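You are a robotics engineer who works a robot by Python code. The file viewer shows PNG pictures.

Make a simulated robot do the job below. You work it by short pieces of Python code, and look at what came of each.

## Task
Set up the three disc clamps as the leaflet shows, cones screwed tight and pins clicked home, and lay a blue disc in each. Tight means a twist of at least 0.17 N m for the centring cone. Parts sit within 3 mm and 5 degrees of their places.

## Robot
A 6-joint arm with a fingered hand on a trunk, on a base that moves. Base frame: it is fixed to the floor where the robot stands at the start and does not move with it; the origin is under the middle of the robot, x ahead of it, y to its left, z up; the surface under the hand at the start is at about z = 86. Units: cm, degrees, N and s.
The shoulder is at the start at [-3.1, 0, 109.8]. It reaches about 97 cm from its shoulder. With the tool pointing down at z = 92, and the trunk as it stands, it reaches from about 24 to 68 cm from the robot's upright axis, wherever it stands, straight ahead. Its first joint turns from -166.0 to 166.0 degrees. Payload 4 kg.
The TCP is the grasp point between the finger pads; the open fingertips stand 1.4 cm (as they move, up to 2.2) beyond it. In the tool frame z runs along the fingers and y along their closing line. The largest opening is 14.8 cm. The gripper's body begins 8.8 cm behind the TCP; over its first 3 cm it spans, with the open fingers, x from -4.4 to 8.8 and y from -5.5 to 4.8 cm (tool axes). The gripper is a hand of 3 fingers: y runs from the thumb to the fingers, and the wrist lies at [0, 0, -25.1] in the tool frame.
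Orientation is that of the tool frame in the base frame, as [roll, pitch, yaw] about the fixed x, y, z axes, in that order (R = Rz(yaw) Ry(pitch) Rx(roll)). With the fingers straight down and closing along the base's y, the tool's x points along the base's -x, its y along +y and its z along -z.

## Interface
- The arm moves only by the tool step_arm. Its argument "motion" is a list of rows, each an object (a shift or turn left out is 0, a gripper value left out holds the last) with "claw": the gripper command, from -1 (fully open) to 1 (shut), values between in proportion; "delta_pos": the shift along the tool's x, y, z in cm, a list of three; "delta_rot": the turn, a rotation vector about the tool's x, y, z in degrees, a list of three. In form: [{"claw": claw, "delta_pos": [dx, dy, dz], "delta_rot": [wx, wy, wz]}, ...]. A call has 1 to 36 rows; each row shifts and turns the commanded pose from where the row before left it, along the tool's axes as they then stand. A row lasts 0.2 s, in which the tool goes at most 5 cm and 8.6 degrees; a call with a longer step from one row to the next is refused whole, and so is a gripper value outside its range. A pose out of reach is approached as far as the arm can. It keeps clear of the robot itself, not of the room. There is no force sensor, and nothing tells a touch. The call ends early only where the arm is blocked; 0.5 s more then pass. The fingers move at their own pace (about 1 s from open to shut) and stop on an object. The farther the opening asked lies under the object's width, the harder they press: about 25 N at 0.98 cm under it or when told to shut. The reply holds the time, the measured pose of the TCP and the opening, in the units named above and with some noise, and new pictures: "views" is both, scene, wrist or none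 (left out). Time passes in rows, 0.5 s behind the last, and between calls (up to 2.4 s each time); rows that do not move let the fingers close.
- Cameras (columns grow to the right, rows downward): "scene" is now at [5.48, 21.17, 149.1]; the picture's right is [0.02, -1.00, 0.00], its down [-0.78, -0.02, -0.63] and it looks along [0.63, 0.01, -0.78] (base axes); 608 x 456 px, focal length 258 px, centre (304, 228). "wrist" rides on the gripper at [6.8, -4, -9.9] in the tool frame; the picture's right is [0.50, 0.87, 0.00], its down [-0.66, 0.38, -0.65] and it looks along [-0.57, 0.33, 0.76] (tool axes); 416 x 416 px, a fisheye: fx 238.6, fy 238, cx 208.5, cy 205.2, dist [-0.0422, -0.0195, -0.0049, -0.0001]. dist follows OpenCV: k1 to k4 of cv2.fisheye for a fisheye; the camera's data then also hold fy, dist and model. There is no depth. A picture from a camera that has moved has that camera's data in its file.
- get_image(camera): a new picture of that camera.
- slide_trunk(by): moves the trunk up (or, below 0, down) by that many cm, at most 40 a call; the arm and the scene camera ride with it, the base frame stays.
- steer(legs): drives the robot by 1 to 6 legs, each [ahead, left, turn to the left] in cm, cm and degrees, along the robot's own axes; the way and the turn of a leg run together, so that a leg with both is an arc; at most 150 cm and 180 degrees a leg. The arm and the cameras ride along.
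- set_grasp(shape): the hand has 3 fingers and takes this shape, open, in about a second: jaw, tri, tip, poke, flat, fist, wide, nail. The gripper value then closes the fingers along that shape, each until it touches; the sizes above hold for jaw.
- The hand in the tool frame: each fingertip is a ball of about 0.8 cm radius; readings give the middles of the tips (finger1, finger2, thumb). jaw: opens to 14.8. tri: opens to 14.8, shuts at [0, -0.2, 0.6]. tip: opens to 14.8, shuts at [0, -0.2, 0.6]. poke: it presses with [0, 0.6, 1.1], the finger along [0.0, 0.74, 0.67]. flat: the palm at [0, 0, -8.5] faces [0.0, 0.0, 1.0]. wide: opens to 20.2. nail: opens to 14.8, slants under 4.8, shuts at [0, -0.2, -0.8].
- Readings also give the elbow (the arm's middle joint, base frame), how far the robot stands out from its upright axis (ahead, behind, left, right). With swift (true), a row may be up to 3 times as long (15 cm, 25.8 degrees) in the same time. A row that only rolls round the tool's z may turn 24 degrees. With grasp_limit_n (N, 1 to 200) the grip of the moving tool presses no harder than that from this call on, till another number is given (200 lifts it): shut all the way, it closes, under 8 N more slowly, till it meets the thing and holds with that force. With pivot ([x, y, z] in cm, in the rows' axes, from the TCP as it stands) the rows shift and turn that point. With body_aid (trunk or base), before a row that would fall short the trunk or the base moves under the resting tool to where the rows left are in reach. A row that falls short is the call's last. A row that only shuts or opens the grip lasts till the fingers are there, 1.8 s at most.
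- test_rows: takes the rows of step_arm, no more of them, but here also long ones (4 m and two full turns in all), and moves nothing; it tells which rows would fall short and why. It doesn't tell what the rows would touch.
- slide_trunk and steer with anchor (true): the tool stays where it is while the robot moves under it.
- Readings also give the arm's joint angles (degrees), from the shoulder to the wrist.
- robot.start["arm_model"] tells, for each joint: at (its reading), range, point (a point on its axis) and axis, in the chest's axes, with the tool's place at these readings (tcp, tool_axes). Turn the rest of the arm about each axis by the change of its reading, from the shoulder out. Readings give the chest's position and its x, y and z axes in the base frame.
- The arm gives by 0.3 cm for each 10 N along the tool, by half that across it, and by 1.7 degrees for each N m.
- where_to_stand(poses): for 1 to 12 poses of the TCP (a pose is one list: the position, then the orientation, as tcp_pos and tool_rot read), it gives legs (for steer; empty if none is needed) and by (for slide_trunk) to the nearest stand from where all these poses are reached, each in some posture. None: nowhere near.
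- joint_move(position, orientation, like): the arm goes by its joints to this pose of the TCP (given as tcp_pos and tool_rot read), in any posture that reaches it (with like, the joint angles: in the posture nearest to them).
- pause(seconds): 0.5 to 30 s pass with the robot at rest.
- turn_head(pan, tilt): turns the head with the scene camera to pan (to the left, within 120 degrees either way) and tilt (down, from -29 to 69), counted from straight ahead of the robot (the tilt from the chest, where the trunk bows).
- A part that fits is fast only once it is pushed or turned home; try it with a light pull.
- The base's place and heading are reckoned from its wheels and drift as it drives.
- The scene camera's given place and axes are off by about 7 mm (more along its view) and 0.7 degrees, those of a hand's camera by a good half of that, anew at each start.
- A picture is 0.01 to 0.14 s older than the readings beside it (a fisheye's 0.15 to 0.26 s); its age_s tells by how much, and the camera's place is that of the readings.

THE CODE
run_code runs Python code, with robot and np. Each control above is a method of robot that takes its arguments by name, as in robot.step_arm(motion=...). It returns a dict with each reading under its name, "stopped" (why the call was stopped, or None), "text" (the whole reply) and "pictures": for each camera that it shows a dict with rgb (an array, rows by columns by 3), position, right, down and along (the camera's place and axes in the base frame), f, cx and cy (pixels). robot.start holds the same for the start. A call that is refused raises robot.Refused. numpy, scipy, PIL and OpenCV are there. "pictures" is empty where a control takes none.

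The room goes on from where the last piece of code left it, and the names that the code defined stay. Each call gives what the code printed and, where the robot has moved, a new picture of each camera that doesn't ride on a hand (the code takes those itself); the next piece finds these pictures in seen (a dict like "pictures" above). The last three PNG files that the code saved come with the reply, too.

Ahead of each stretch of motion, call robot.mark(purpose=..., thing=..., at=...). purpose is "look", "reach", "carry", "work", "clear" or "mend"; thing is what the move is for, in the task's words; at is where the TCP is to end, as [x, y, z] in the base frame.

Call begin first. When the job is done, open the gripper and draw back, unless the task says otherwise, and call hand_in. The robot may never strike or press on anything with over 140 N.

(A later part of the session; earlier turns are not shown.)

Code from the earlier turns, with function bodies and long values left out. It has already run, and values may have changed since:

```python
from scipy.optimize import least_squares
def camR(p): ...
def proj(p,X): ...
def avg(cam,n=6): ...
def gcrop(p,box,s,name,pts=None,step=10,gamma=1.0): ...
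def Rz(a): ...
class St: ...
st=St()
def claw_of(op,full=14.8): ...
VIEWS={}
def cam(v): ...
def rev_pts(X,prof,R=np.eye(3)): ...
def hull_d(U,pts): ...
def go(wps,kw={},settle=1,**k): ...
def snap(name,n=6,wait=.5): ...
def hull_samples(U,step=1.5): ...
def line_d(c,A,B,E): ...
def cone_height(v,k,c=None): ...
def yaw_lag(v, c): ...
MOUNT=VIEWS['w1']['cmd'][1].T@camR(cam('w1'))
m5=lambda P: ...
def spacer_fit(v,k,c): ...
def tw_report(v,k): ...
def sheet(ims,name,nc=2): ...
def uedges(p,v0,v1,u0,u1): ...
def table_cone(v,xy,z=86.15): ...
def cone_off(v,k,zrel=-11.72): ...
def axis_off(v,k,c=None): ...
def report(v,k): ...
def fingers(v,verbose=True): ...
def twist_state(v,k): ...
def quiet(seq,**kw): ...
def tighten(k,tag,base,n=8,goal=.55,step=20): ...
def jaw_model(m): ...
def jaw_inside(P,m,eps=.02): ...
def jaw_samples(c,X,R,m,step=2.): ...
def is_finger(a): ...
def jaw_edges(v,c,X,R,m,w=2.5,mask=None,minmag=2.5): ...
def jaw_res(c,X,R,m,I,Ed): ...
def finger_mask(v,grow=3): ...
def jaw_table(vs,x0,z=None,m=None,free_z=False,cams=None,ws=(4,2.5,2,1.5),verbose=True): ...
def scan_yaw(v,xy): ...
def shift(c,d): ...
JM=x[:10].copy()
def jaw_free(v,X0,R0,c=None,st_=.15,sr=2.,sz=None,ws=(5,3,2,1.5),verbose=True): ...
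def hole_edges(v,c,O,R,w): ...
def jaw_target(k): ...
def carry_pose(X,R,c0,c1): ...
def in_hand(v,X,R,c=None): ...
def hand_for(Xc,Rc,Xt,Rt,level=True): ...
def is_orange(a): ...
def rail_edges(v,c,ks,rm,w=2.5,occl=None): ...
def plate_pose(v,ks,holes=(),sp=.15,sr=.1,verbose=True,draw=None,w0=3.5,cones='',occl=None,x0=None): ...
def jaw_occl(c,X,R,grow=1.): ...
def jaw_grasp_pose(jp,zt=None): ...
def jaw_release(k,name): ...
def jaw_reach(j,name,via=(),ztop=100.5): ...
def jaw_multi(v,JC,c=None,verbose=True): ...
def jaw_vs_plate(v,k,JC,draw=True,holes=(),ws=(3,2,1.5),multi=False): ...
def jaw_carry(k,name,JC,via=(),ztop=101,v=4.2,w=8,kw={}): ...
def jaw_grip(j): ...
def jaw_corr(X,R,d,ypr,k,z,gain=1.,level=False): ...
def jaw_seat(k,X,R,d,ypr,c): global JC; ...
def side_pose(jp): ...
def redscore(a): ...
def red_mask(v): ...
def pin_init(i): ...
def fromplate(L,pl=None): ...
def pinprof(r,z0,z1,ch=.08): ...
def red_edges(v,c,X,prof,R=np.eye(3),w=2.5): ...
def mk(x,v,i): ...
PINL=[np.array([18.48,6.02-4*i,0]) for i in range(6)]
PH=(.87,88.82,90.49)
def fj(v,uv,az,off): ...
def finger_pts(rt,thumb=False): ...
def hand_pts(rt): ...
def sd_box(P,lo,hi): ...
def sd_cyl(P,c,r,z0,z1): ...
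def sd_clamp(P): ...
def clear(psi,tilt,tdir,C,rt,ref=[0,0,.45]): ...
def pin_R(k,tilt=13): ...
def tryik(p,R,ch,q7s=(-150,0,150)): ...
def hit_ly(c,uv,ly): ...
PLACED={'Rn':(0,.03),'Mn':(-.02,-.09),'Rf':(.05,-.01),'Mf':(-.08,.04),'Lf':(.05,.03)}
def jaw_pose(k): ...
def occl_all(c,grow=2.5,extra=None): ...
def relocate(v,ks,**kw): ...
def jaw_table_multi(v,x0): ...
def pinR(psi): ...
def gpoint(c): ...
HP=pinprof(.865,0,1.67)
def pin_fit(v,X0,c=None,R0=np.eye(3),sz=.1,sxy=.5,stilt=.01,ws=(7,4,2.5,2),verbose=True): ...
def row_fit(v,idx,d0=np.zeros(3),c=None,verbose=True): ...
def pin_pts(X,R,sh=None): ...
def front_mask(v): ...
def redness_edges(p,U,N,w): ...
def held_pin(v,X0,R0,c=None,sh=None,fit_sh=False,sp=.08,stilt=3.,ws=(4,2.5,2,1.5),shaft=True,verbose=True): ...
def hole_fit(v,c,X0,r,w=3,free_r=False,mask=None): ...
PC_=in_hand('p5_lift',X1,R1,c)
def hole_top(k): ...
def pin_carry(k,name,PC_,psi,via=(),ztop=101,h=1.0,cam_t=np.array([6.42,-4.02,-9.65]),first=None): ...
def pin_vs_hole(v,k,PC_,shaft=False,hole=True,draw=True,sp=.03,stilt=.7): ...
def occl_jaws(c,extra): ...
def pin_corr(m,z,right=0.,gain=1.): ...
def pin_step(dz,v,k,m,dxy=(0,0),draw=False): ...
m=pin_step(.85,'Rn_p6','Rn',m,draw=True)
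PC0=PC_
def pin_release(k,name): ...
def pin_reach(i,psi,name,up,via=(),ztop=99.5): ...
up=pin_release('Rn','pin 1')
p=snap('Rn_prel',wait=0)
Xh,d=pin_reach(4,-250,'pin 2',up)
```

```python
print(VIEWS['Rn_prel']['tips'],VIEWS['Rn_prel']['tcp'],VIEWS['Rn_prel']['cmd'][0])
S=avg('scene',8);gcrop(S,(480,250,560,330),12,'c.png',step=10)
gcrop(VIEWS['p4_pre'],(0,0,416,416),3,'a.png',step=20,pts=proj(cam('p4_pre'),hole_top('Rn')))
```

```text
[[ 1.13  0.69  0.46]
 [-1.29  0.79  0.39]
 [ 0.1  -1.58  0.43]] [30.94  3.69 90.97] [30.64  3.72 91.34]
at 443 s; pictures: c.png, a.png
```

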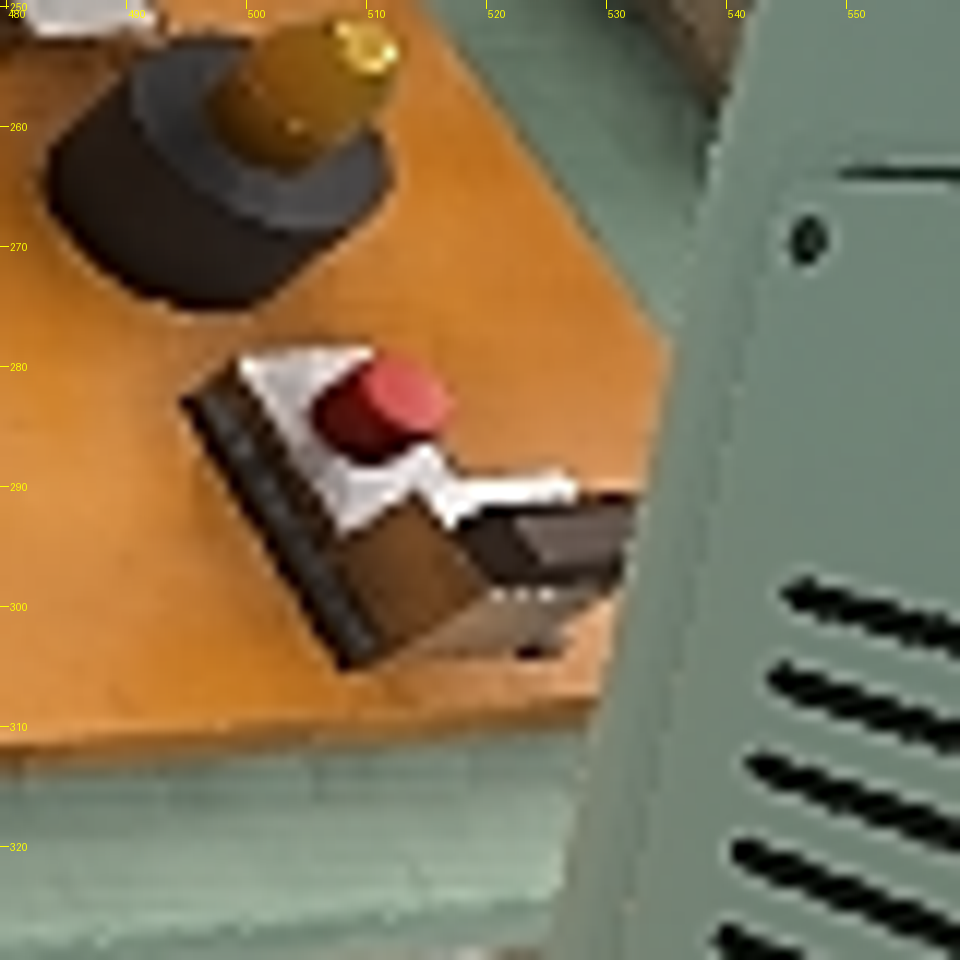

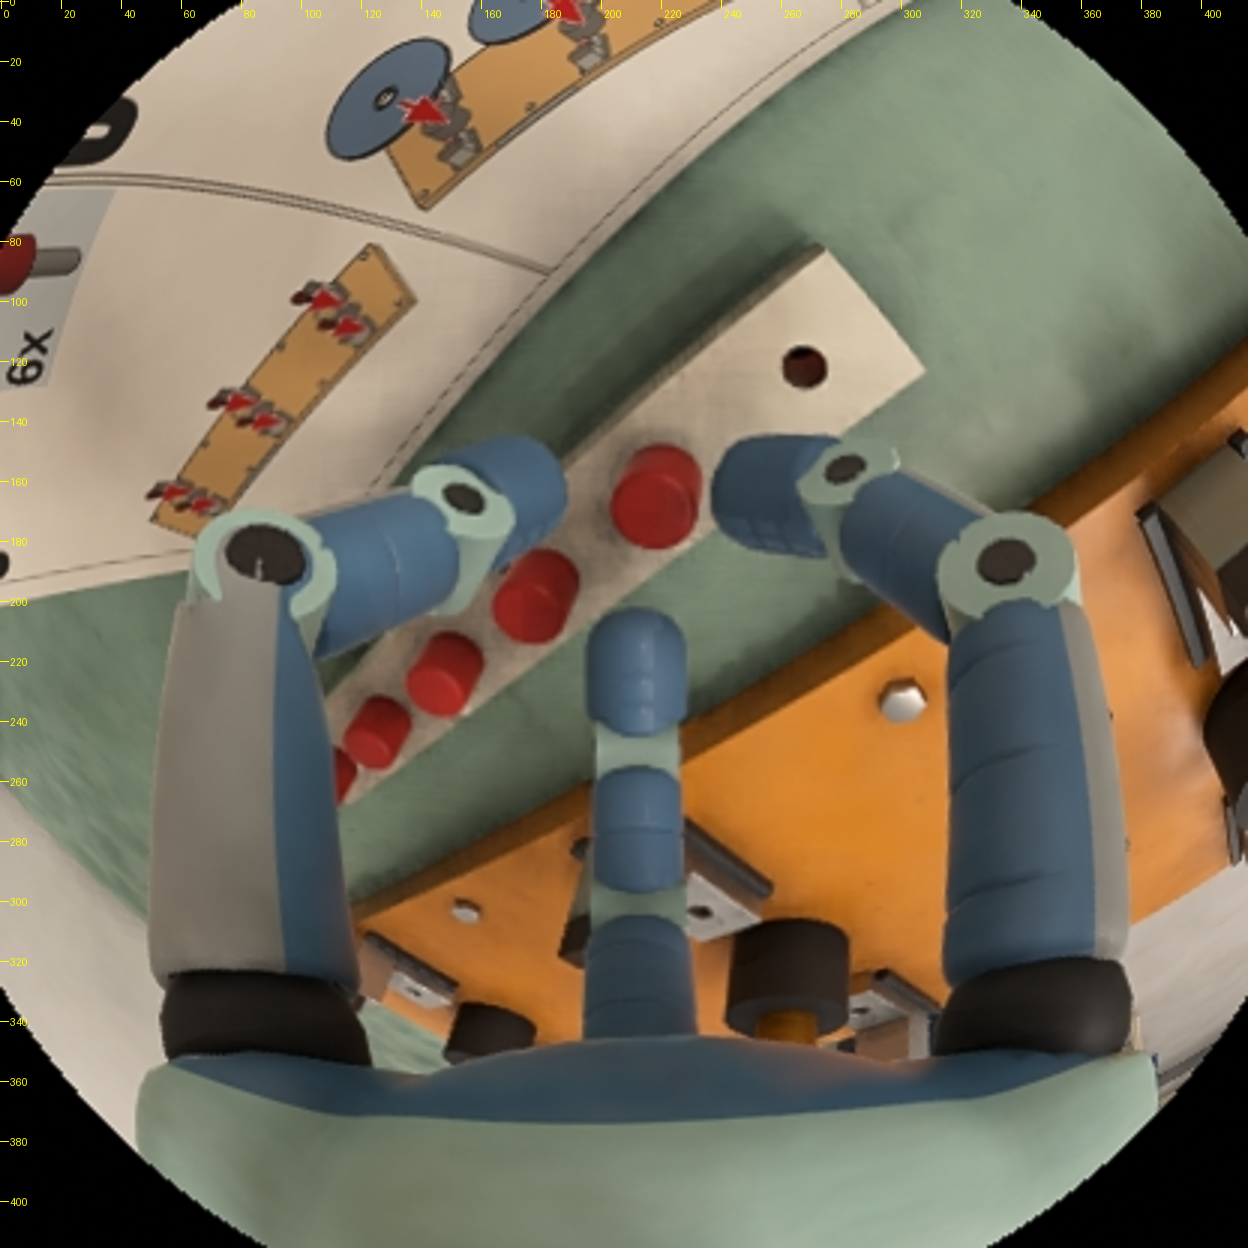

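```python
def pin_release(k,name):
    a=jaw_target(k)[1];robot.mark(purpose='clear',thing=name,at=[st.p[0],st.p[1],99])
    p1=st.p+Rz(a)@[.2,0,0];quiet([((st.p+p1)/2,st.R,claw_of(2.2)),(p1,st.R,claw_of(2.85))])
    print('released',st.r['fingertips'],st.r['opening'])
    return [(p1+[0,0,3.2],None,None),(np.r_[p1[:2],99.5]+Rz(a)@[.3,0,0],None,None)]
def pin_grip(i,d):
    d=d+[0,0,-.08];p0=st.p.copy();pp=p0+d
    quiet([(p0+d*f,st.R,claw_of(3.0)) for f in (.4,.8,1)]+[(pp,st.R,claw_of(2.4)),(pp,st.R,claw_of(1.6)),(pp,st.R,claw_of(.95))])
    v='p%d_grasp'%i;p=snap(v);c=cam(v);X=fromplate(PINL[i])+[0,0,PH[1]];E=np.zeros((0,2))
    if i>0:
        o,E=row_fit(v,range(i));X=X+o;print('grasp error',X+[0,0,1.08]-gpoint(c))
    else: X=c['position']+camR(c)@PC0[0]
    print(st.r['fingertips'],st.r['opening'])
    Xg,Rg_,E2,_=held_pin(v,X,np.eye(3),c,stilt=2,sp=.06,shaft=False)
    PC=in_hand(v,Xg,Rg_,c);print('vs first pin (tool axes)',MOUNT@(PC[0]-PC0[0]),np.degrees(MOUNT@(PC[1][:,2]-PC0[1][:,2])))
    gcrop(p,(140,110,290,260),6,'b.png',gamma=.8,step=10,pts=np.vstack([E,E2]));return PC
PC_=pin_grip(4,d)
```

```text
p4_grasp row offset [ 0.12 -0.06  0.01 -0.  ] pins 3 med 0.16
grasp error [-0.    0.    0.07]
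[[1.11, 0.61, 0.15], [-1.15, 0.56, 0.26], [0.02, -1.49, 0.28]] 2.5
p4_grasp pin [54.27 17.19 88.86] tilt [-1.64  0.42] moved [ 0.05  0.07  0.03 -0.42 -1.64  0.37  2.2 ] n 43 0 med 0.11
vs first pin (tool axes) [ 0.02  0.03 -0.07] [-0.34 -0.66  0.12]
at 446 s; pictures: scene, b.png
```

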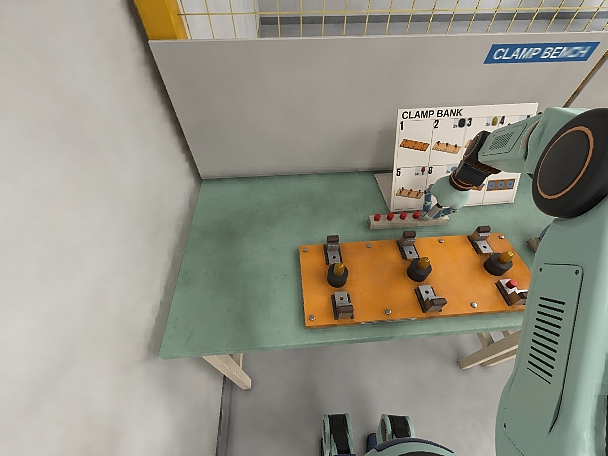

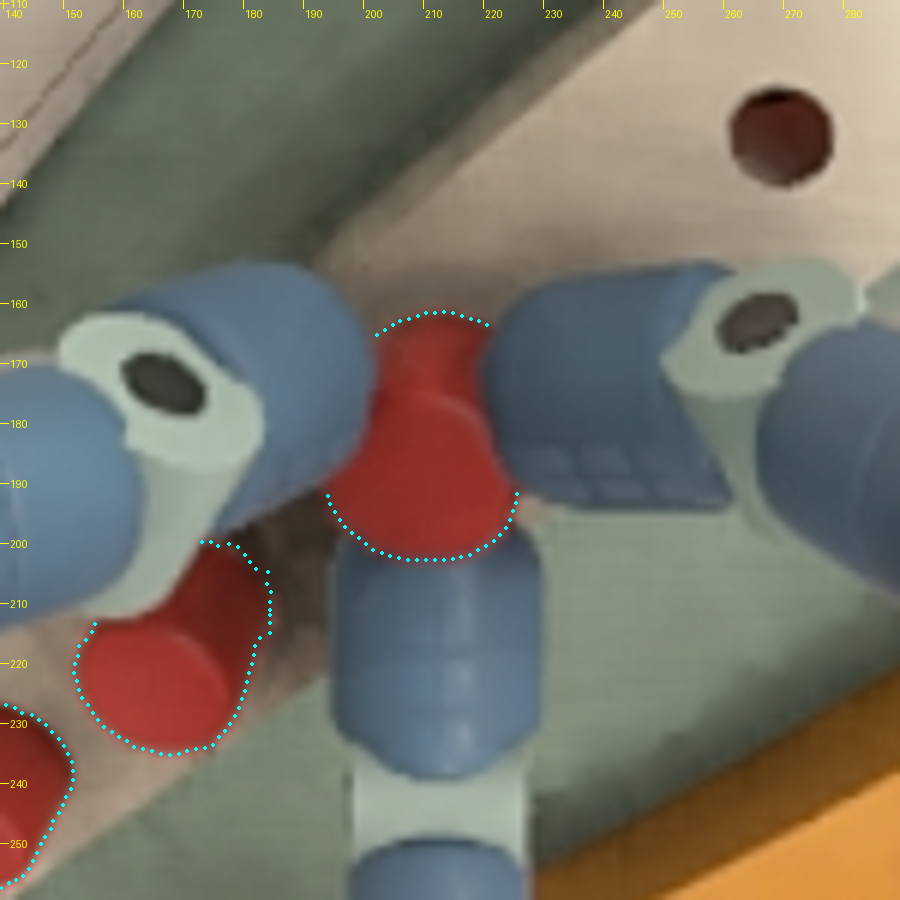

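```python
p=pin_carry('Mn','pin 2',PC_,-264.5)
m=pin_vs_hole('Mn_ph','Mn',PC_,shaft=True,stilt=1.)
```

```text
rows 14 maxerr 0.00 qmin [ 15.69  -3.54   0.    76.25  12.1   22.33 134.29] qmax [ 17.79  37.57   0.   135.98  17.64  54.09 148.81] qend [ 15.69   2.84   0.   135.98  17.64  22.33 143.51]
t 448.8 tcp [28.73, 24.92, 93.77] err [ 0.1   0.05 -0.4 ] roterr [0.18 0.22 0.3 ] open 2.51 q [15.9, 3.4, 0.0, 136.1, 18.6, 22.2, 142.0] stopped None
plate_pose Mn_ph [-0.13  0.1  -0.11 -0.03 -0.1   0.03] +- [0.04 0.03 0.03] n 99 69 112 med 0.15 []
  hole seen off by [-0.    0.14  0.  ] n 19
  pin moved in hand [ 0.02 -0.02  0.   -0.19 -0.75] 
  tip-hole s,t,z [ 0.03 -0.22  0.92] head-hole [ 0.11 -0.25  3.12] lean s,t [ 2.03 -0.89] cam in cmd [ 6.37 -4.   -9.53]
at 449 s; pictures: scene, a.png, b.png
```

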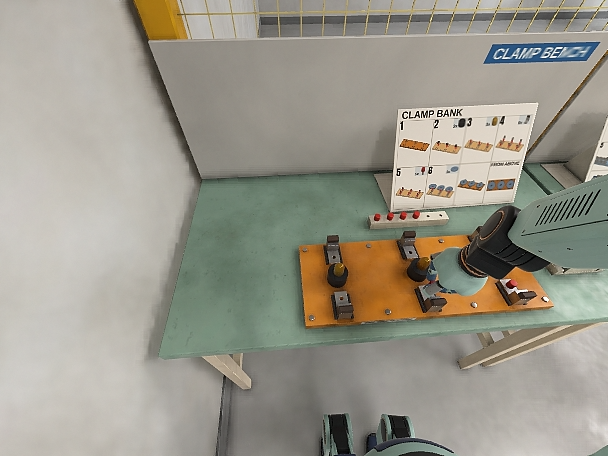

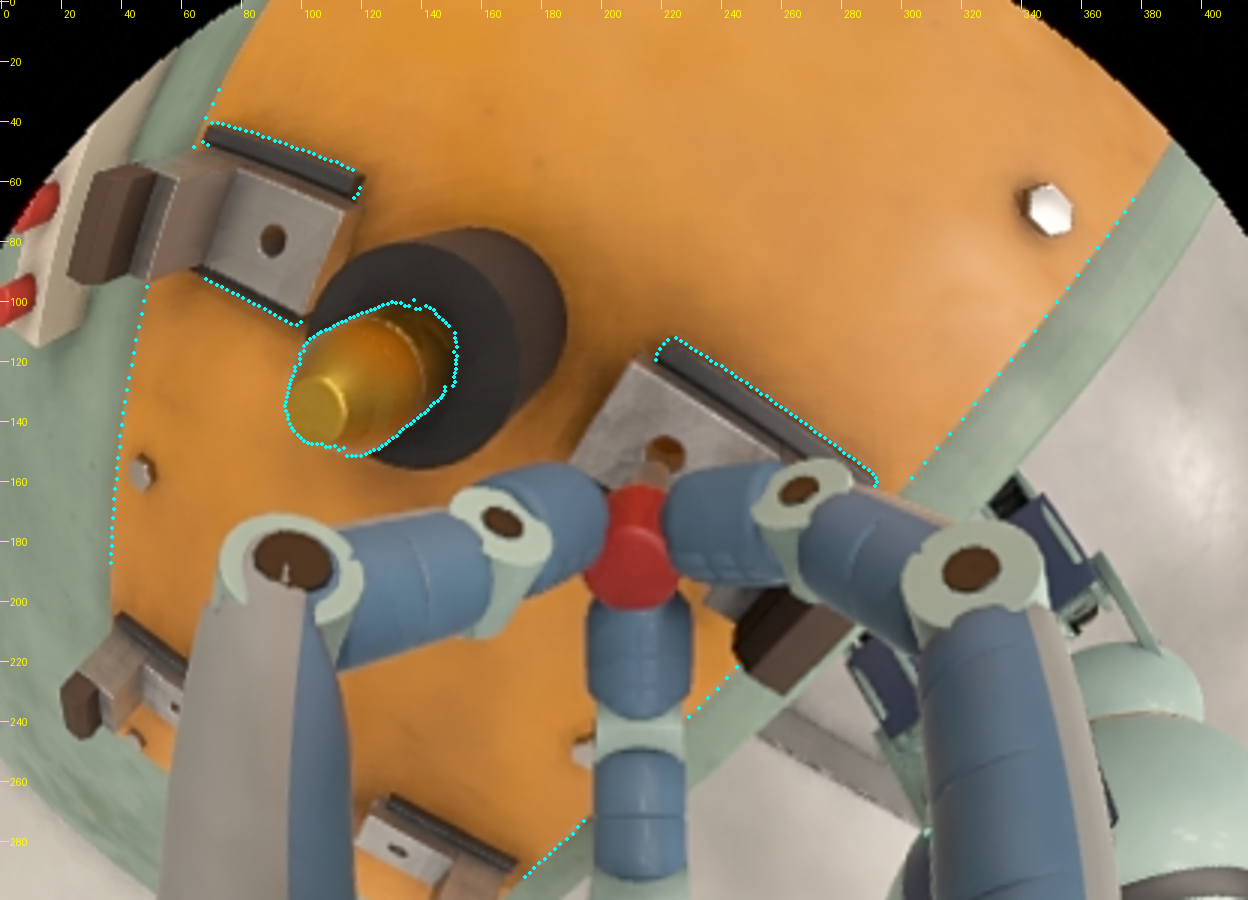

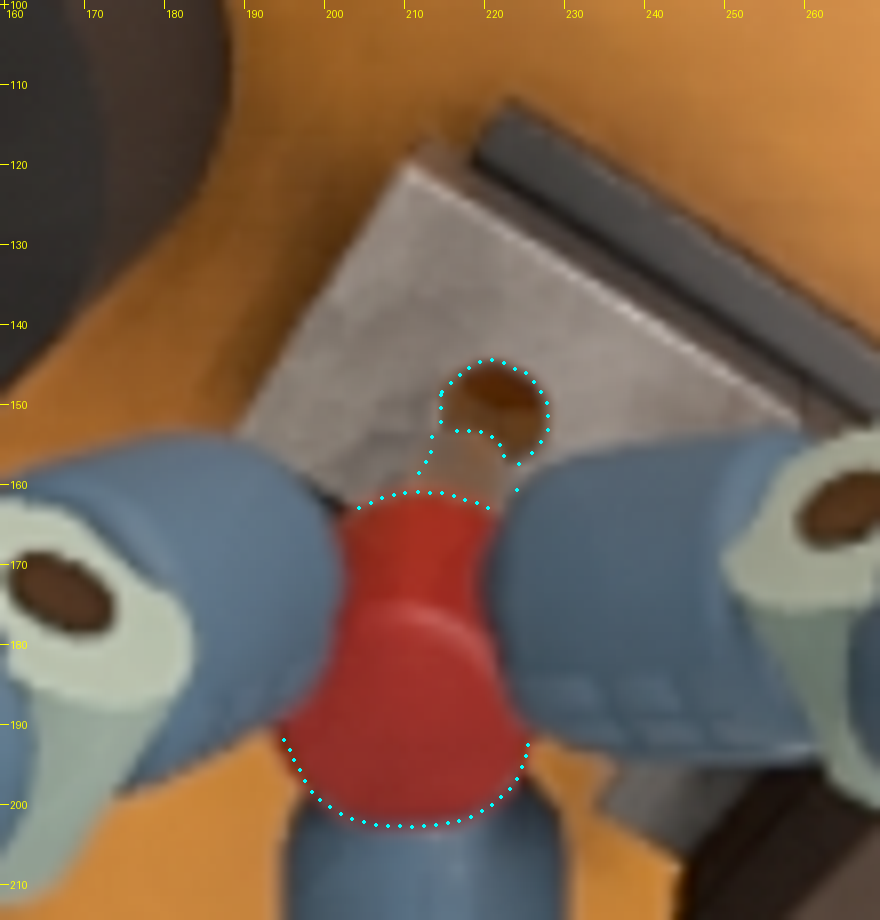

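```python
def pin_low(k,m):
    X,a=jaw_target(k);PLACED[k]=tuple((Rz(-a)@(m['Xh']-X))[:2]);print('jaw at',PLACED[k])
    p1,R1=pin_corr(m,.2,right=.4)
    quiet([(p1+[0,0,.3],R1,st.claw),(p1,R1,st.claw)])
    snap(k+'_pl');return pin_vs_hole(k+'_pl',k,m['PC'],hole=False)
m=pin_low('Mn',m)
```

```text
jaw at (np.float64(-0.024754833959290644), np.float64(0.04657211653023171))
plate_pose Mn_pl [-0.13  0.11 -0.06 -0.05 -0.06  0.05] +- [0.04 0.03 0.03] n 92 64 118 med 0.16 []
  pin moved in hand [ 0.02  0.    0.01 -0.17 -0.35] 
  tip-hole s,t,z [-0.1   0.08  0.31] head-hole [-0.03  0.04  2.5 ] lean s,t [ 1.89 -1.08] cam in cmd [ 6.38 -3.95 -9.68]
at 451 s; pictures: scene, a.png, b.png
```

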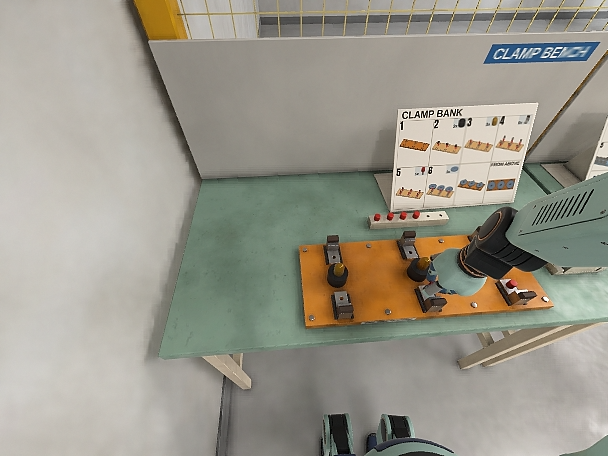

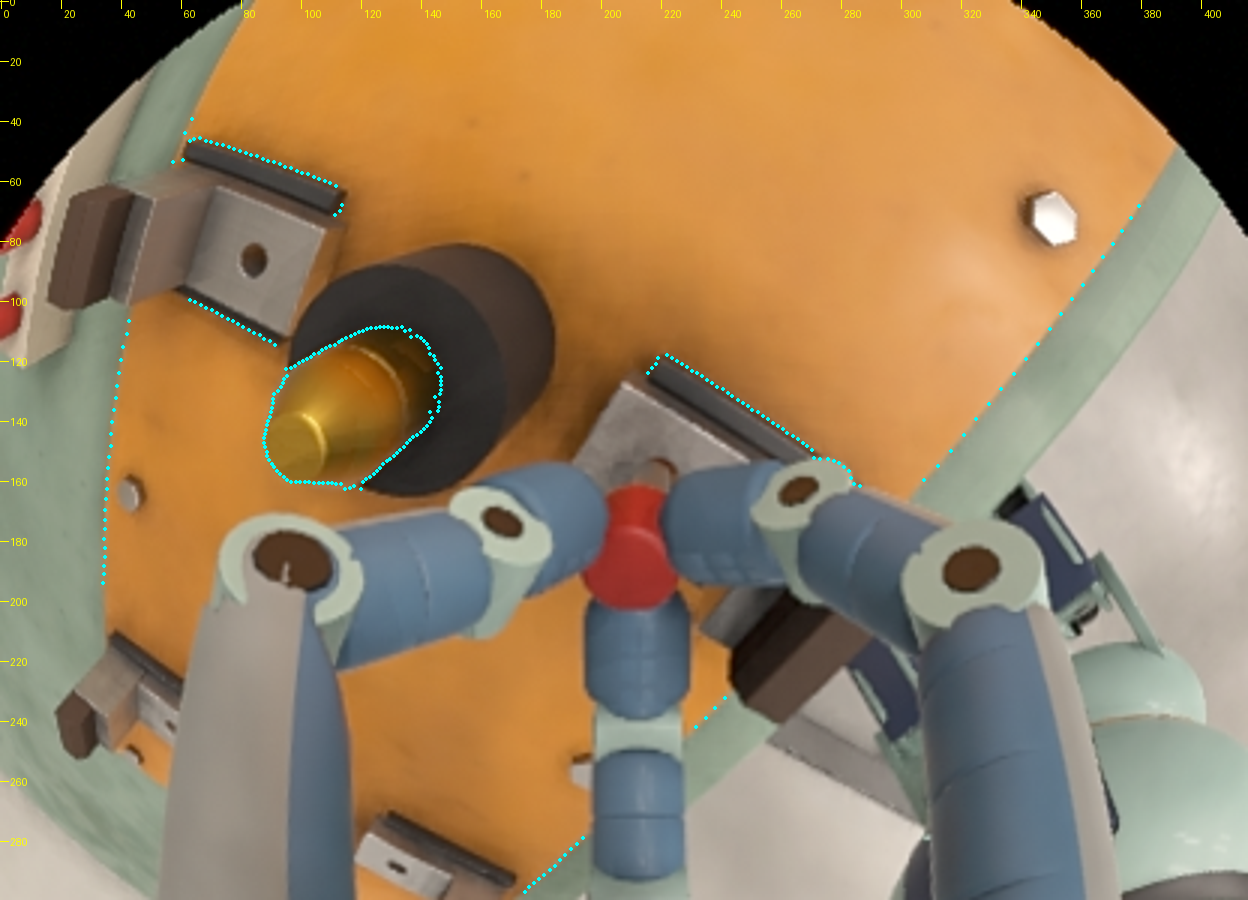

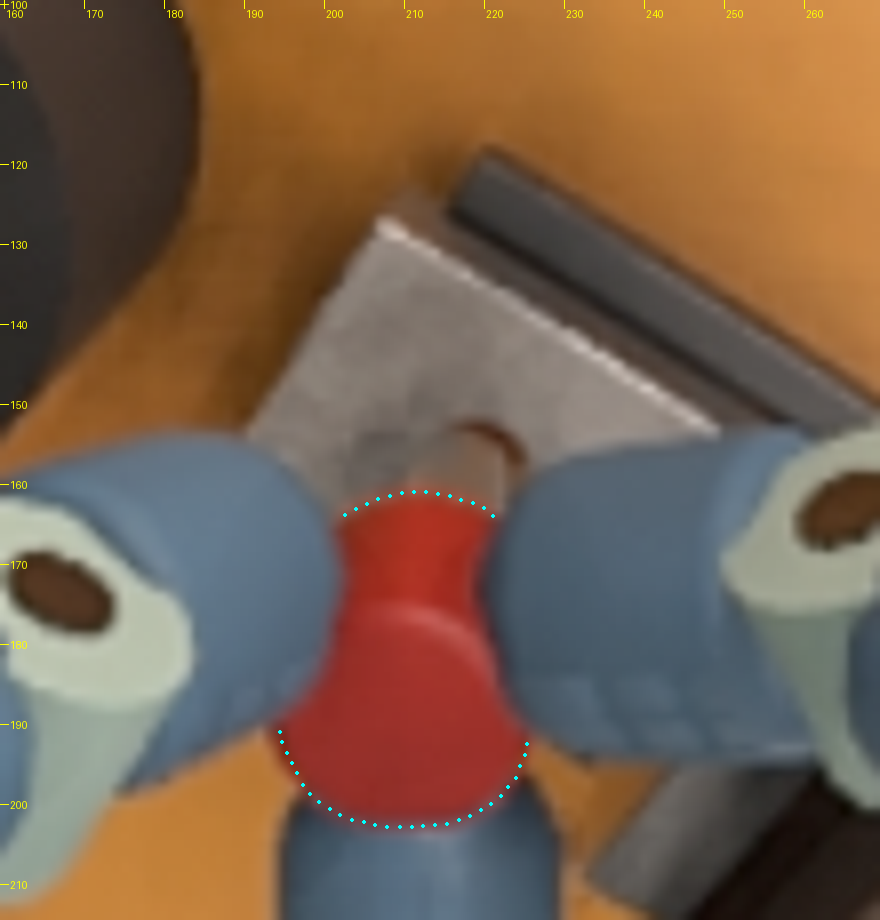

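```python
def pin_insert(k,name,m,gain=.8):
    robot.mark(purpose='work',thing=name,at=list(st.p-[0,0,2.4]))
    p0=st.p-np.r_[m['d'][:2]*gain,0];ax=m['Rp'][:,2]*[.6,.6,1];h=m['d'][2]
    quiet([(p0-ax*z,st.R,st.claw) for z in (max(h-.17,0),h+.08,h+.4,h+.75)])
    snap(k+'_p1');m=pin_vs_hole(k+'_p1',k,m['PC'],hole=False,sp=.08,stilt=1.)
    assert m['d'][2]<-.55,'not in'
    return m
def pin_press(k,m):
    head=(m['Xp']-m['Xh']);X,a=jaw_target(k);tgt=X[:2]-m['Xp'][:2];D=head[2]+.62;p0=st.p.copy()
    rows=[(p0+np.r_[tgt*min(1,z/.5)*.6,-z],st.R,st.claw) for z in np.r_[np.arange(.35,D-.1,.33),D]]
    quiet(rows);snap(k+'_p5');m=pin_vs_hole(k+'_p5',k,m['PC'],hole=False,sp=.1,stilt=1.5,draw=False);print('   tcp-cmd',np.array(st.r['tcp_pos'])-st.p)
    assert (m['Xp']-m['Xh'])[2]<.1,'not home'
    m=pin_step(.85,k+'_p6',k,m,draw=True);return m
m=pin_insert('Mn','pin 2',m)
m=pin_press('Mn',m)
```

```text
plate_pose Mn_p1 [-0.14  0.02 -0.06 -0.03 -0.17  0.11] +- [0.03 0.03 0.03] n 87 66 125 med 0.14 []
  pin moved in hand [ 0.02 -0.    0.03  0.06 -0.9 ] 
  tip-hole s,t,z [-0.   -0.04 -0.68] head-hole [ 0.11 -0.08  1.52] lean s,t [ 2.82 -1.11] cam in cmd [ 6.31 -3.85 -9.74]
plate_pose Mn_p5 [-0.14  0.02  0.08 -0.03 -0.14  0.03] +- [0.03 0.02 0.03] n 53 67 119 med 0.10 []
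  pin moved in hand [-0.01  0.07  0.04 -0.44  0.59] 
  tip-hole s,t,z [-0.05 -0.07 -2.33] head-hole [ 0.04 -0.13 -0.13] lean s,t [ 2.29 -1.51] cam in cmd [  6.3   -3.96 -10.18]
   tcp-cmd [0.11 0.02 0.2 ]
plate_pose Mn_p6 [-0.09  0.01 -0.08 -0.03 -0.11  0.04] +- [0.03 0.02 0.03] n 60 66 126 med 0.13 []
  pin moved in hand [-0.   -0.04 -0.07  0.23  0.55] 
  tip-hole s,t,z [-0.01 -0.05 -2.26] head-hole [ 0.05 -0.09 -0.06] lean s,t [ 1.53 -1.13] cam in cmd [ 6.32 -3.85 -9.46]
   cmd z 91.11 tcp [28.72, 24.7, 90.7] [[1.11, 0.61, 0.15], [-1.1, 0.62, 0.24], [0.02, -1.49, 0.28]]
at 455 s; pictures: scene, a.png, b.png
```

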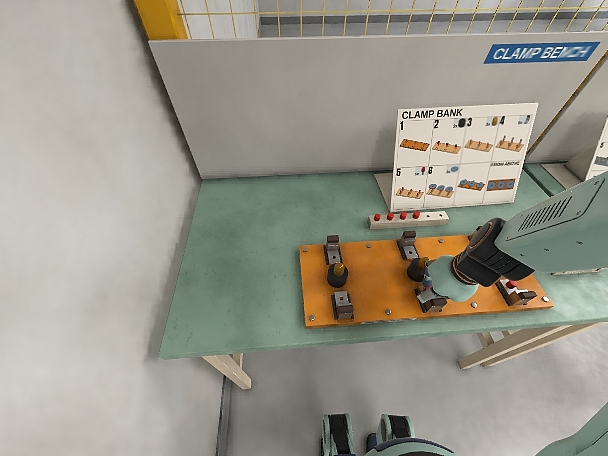

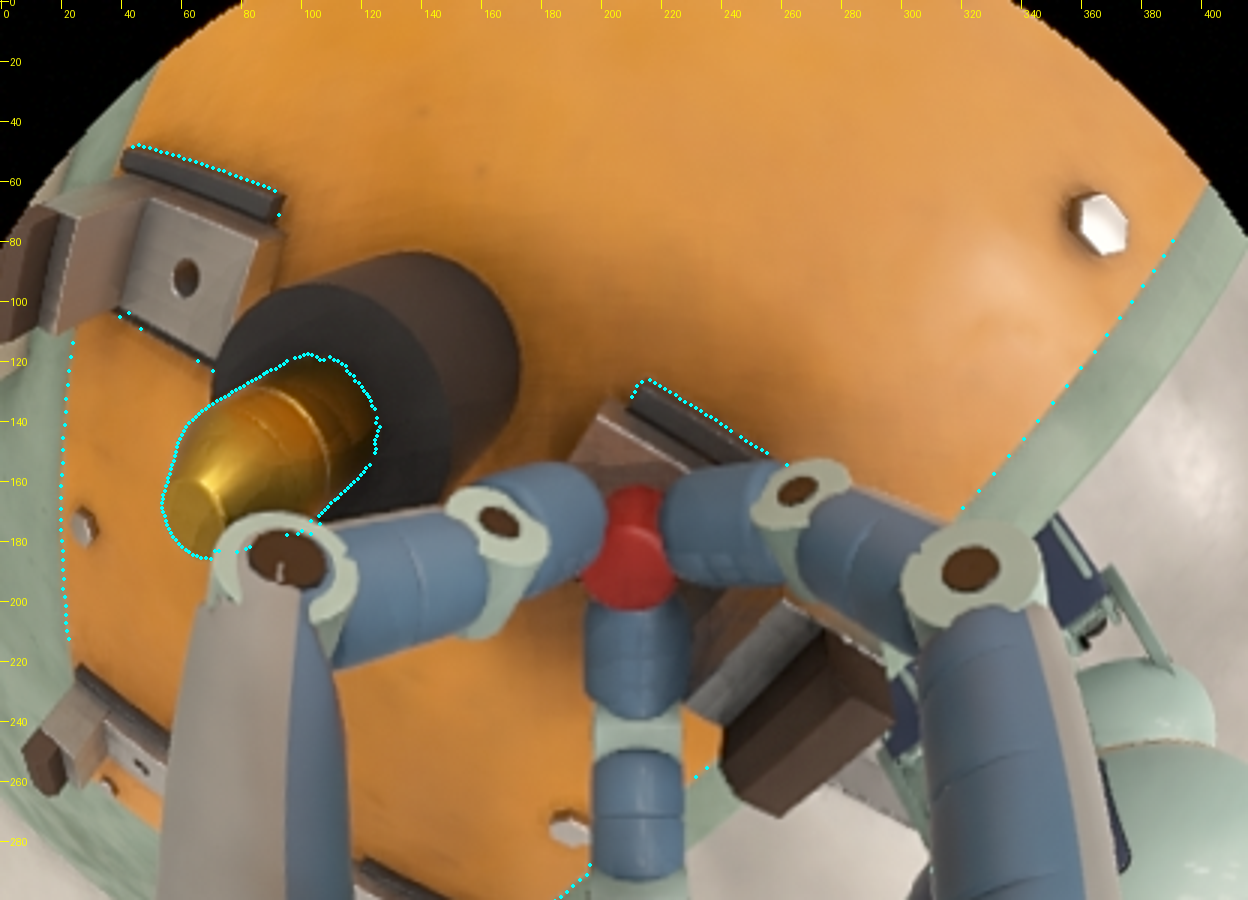

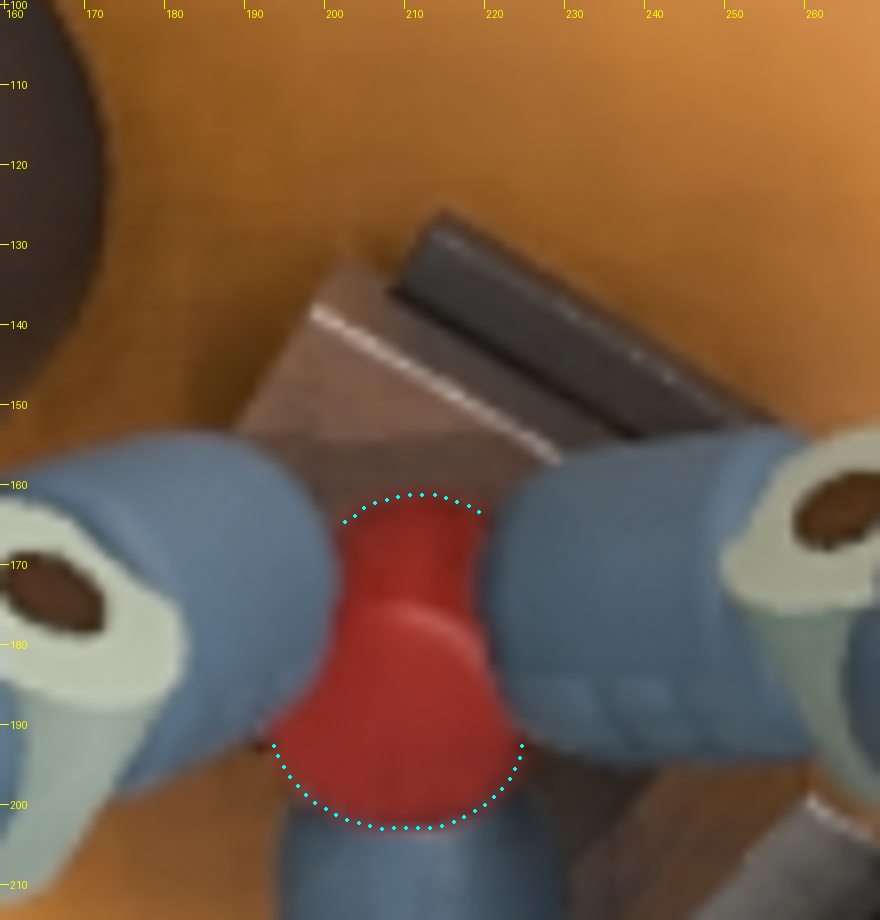

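```python
m=pin_step(.22,'Mn_p7','Mn',m,draw=False)
```

```text
plate_pose Mn_p7 [-0.21  0.06 -0.15 -0.04 -0.17 -0.01] +- [0.03 0.02 0.03] n 61 66 122 med 0.12 []
  pin moved in hand [-0.    0.01 -0.05  0.42  0.  ] 
  tip-hole s,t,z [ 0.01 -0.02 -2.18] head-hole [ 0.07 -0.05  0.02] lean s,t [ 1.48 -0.69] cam in cmd [ 6.38 -3.83 -9.36]
   cmd z 91.33 tcp [28.76, 24.56, 90.8] [[1.06, 0.53, 0.3], [-1.13, 0.59, 0.29], [0.02, -1.49, 0.28]]
at 456 s; pictures: scene
```

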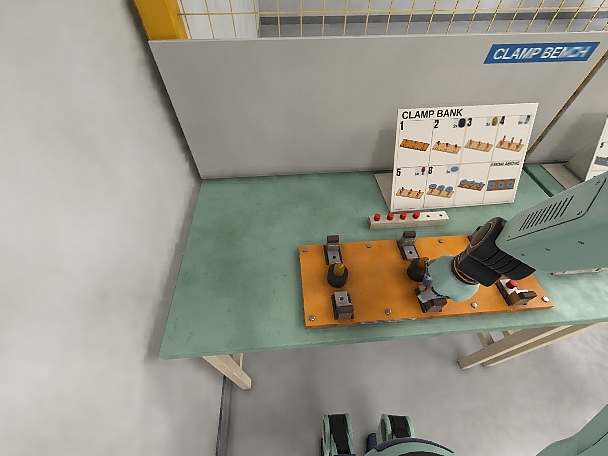

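```python
def head_z(v,k,draw=False):
    c0=cam(v)
    import io,contextlib
    Xp=hole_top(k);H=proj(c0,rev_pts(Xp,[(1.1,0),(1.1,2)]))
    with contextlib.redirect_stdout(io.StringIO()):
        c=plate_pose(v,k[0],sr=.12,sp=.2,cones=k[0],occl=occl_jaws(c0,lambda P:hull_d(H,P)>2))
    X0=jaw_target(k)[0]+[0,0,JM[5]];fm=front_mask(v);x=np.zeros(3)
    for w in (4,2.5,2):
        P,N=hull_samples(proj(c,rev_pts(X0+x,HP)));mm=fm(P)&fm(P+N*1.5);E,ok=redness_edges(VIEWS[v],P[mm],N[mm],w);E=E[ok]
        s=least_squares(lambda x:np.r_[hull_d(proj(c,rev_pts(X0+x,HP)),E)/.6,x[:2]/.02,x[2]/1],x,loss='cauchy');x=s.x
    return x,c['position'][2],E
for v in ['Rn_p2','Rn_p3','Rn_p4','Rn_p5','Rn_p6','Rn_prel','Mn_p5','Mn_p6','Mn_p7']:
    x,cz,E=head_z(v,v[:2]);print(v,x,'cam z %.2f'%cz,'cmd z %.2f'%VIEWS[v]['cmd'][0][2],'tcp z %.2f'%VIEWS[v]['tcp'][2])
sheet([gcrop(VIEWS[v],(180,120,250,215),6,None,gamma=.7,step=10) for v in ['Rn_p4','Rn_p5','Rn_p6','Mn_p5','Mn_p6','Mn_p7']],'a.png',3)
```

```text
Rn_p2 [-0.04 -0.02  0.79] cam z 101.96 cmd z 91.64 tcp z 91.60
Rn_p3 [-0.04 -0.05  0.67] cam z 101.76 cmd z 91.19 tcp z 91.33
Rn_p4 [-0.05 -0.01  0.09] cam z 101.25 cmd z 90.79 tcp z 90.83
Rn_p5 [-0.04 -0.01  0.  ] cam z 101.11 cmd z 90.49 tcp z 90.67
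Rn_p6 [-0.05 -0.   -0.01] cam z 101.22 cmd z 91.34 tcp z 90.78
Rn_prel [-0.09 -0.01 -0.02] cam z 101.36 cmd z 91.34 tcp z 90.97
Mn_p5 [-0.02  0.    0.02] cam z 100.97 cmd z 90.26 tcp z 90.46
Mn_p6 [-0.03 -0.    0.03] cam z 101.10 cmd z 91.11 tcp z 90.70
Mn_p7 [-0.06 -0.01  0.04] cam z 101.21 cmd z 91.33 tcp z 90.80
at 456 s; pictures: a.png
```

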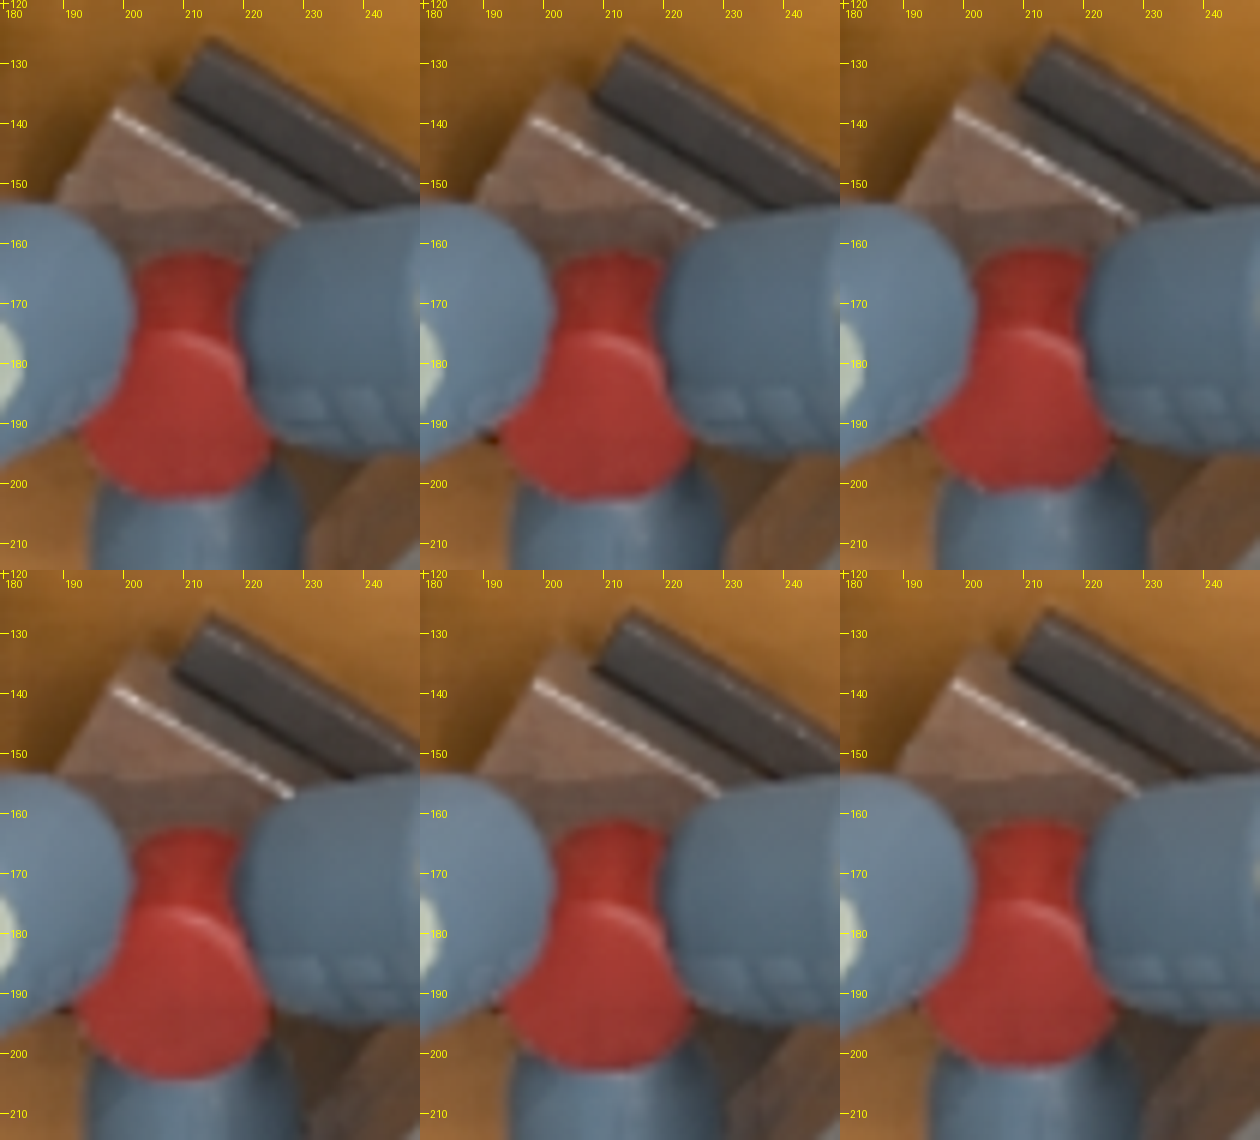

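```python
def pin_press(k,m):
    head=(m['Xp']-m['Xh']);X,a=jaw_target(k);tgt=X[:2]-m['Xp'][:2];D=head[2]+.62;p0=st.p.copy()
    rows=[(p0+np.r_[tgt*min(1,z/.5)*.6,-z],st.R,st.claw) for z in np.r_[np.arange(.35,D-.1,.33),D]]
    quiet(rows);snap(k+'_p5');x,cz,E=head_z(k+'_p5',k);print('pressed: head',x,'tcp-cmd',np.array(st.r['tcp_pos'])-st.p,'cam-cmd %.2f'%(cz-st.p[2]))
    assert x[2]<.12,'not home'
    p0=st.p.copy();quiet([(p0+[0,0,z],st.R,st.claw) for z in (.4,.75,1.02)])
    snap(k+'_p6');x,cz,E=head_z(k+'_p6',k);print('pulled: head',x,'tcp-cmd',np.array(st.r['tcp_pos'])-st.p,'cam-cmd %.2f'%(cz-st.p[2]))
    gcrop(VIEWS[k+'_p6'],(160,100,270,215),8,'b.png',gamma=.8,step=10,pts=E)
    return x
up=pin_release('Mn','pin 2')
Xh,d=pin_reach(3,-99,'pin 3',up,via=[(np.array([41,23,100.]),pinR(-180),None)])
```

```text
released [[1.33, 0.66, 0.32], [-1.34, 0.73, 0.24], [0.02, -1.8, 0.28]] 2.84
rows 27 maxerr 0.00 qmin [10.85 -2.82  0.   45.96  1.27 20.68 -2.16] qmax [ 19.25  51.65   0.   136.33  19.68  88.04 147.78] qend [10.85 51.65  0.   48.48  1.28 83.16 -2.15]
t 463.3 tcp [53.88, 21.19, 92.67] err [ 0.05  0.04 -0.22] roterr [ 0.13  0.18 -0.3 ] open 3.15 q [11.0, 52.0, 0.0, 48.3, 1.4, 83.1, -2.0] stopped None
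p3_pre row offset [0.07 0.1  0.06 0.14] pins 4 med 0.20
p3_pre head [53.77 21.27 88.88] moved [-0. -0.  0.  0.  0.] n 66 med 0.13
to go [ 0.07 -0.05 -2.14]
at 464 s; pictures: scene, b.png
```

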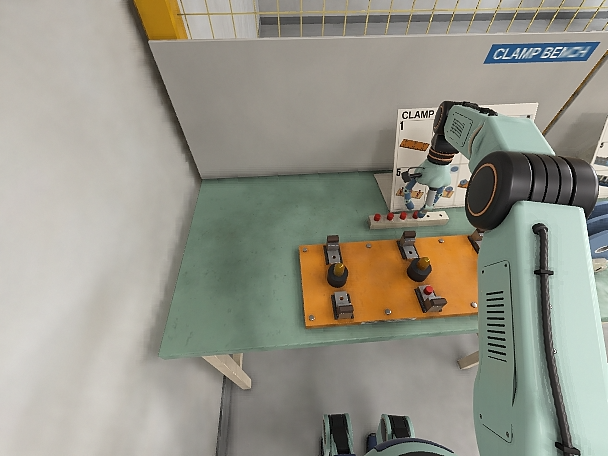

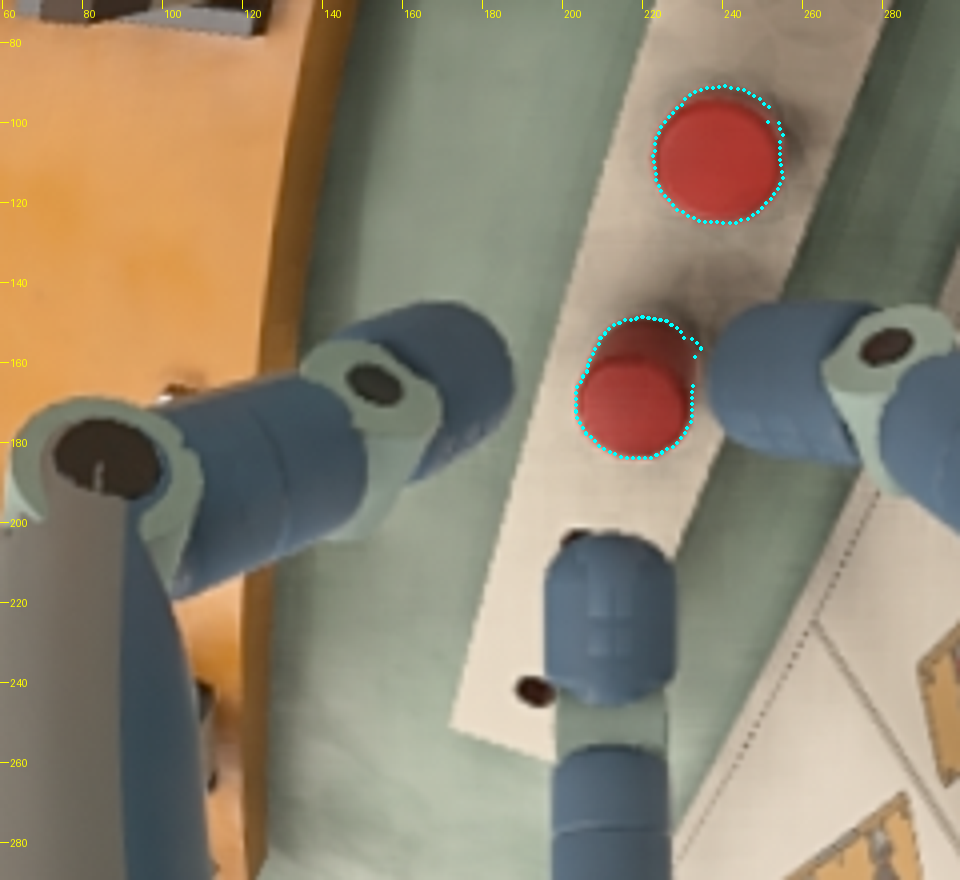

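```python
PC_=pin_grip(3,d)
assert np.abs(PC_[0]-PC0[0]).max()<.25
p=pin_carry('Rf','pin 3',PC_,-84.5,ztop=99)
m=pin_vs_hole('Rf_ph','Rf',PC_,shaft=True,stilt=1.)
```

```text
p3_grasp row offset [ 0.12 -0.01  0.04  0.04] pins 2 med 0.21
grasp error [-0.07 -0.03  0.06]
[[0.98, 0.67, 0.2], [-1.1, 0.67, 0.18], [0.0, -1.4, 0.27]] 2.51
p3_grasp pin [53.76 21.17 88.92] tilt [ 1.3  -4.92] moved [-0.06  0.    0.06  4.92  1.31  0.37  2.2 ] n 43 0 med 0.16
vs first pin (tool axes) [ 0.02 -0.03 -0.08] [-3.93  0.    0.18]
rows 11 maxerr 0.00 qmin [ 10.87  38.09   0.    45.51  -2.53  71.84 -31.59] qmax [26.94 52.44  0.   69.89  1.28 88.85 -2.18] qend [ 26.81  40.53   0.    69.89  -2.53  71.84 -31.35]
t 468.9 tcp [43.02, 4.79, 93.83] err [ 0.01 -0.07 -0.31] roterr [ 0.18  0.22 -0.2 ] open 2.51 q [26.8, 41.1, 0.0, 69.4, -2.5, 72.0, -31.1] stopped None
plate_pose Rf_ph [-0.02 -0.02 -0.22  0.01 -0.19 -0.07] +- [0.05 0.03 0.04] n 88 99 112 med 0.17 []
  hole seen off by [-0.03  0.02  0.  ] n 17
  pin moved in hand [-0.03 -0.02  0.02 -1.43 -0.17] 
  tip-hole s,t,z [ 0.07 -0.05  0.98] head-hole [ 0.16 -0.17  3.17] lean s,t [ 2.31 -3.08] cam in cmd [ 6.49 -3.84 -9.64]
at 469 s; pictures: scene, a.png, b.png
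```

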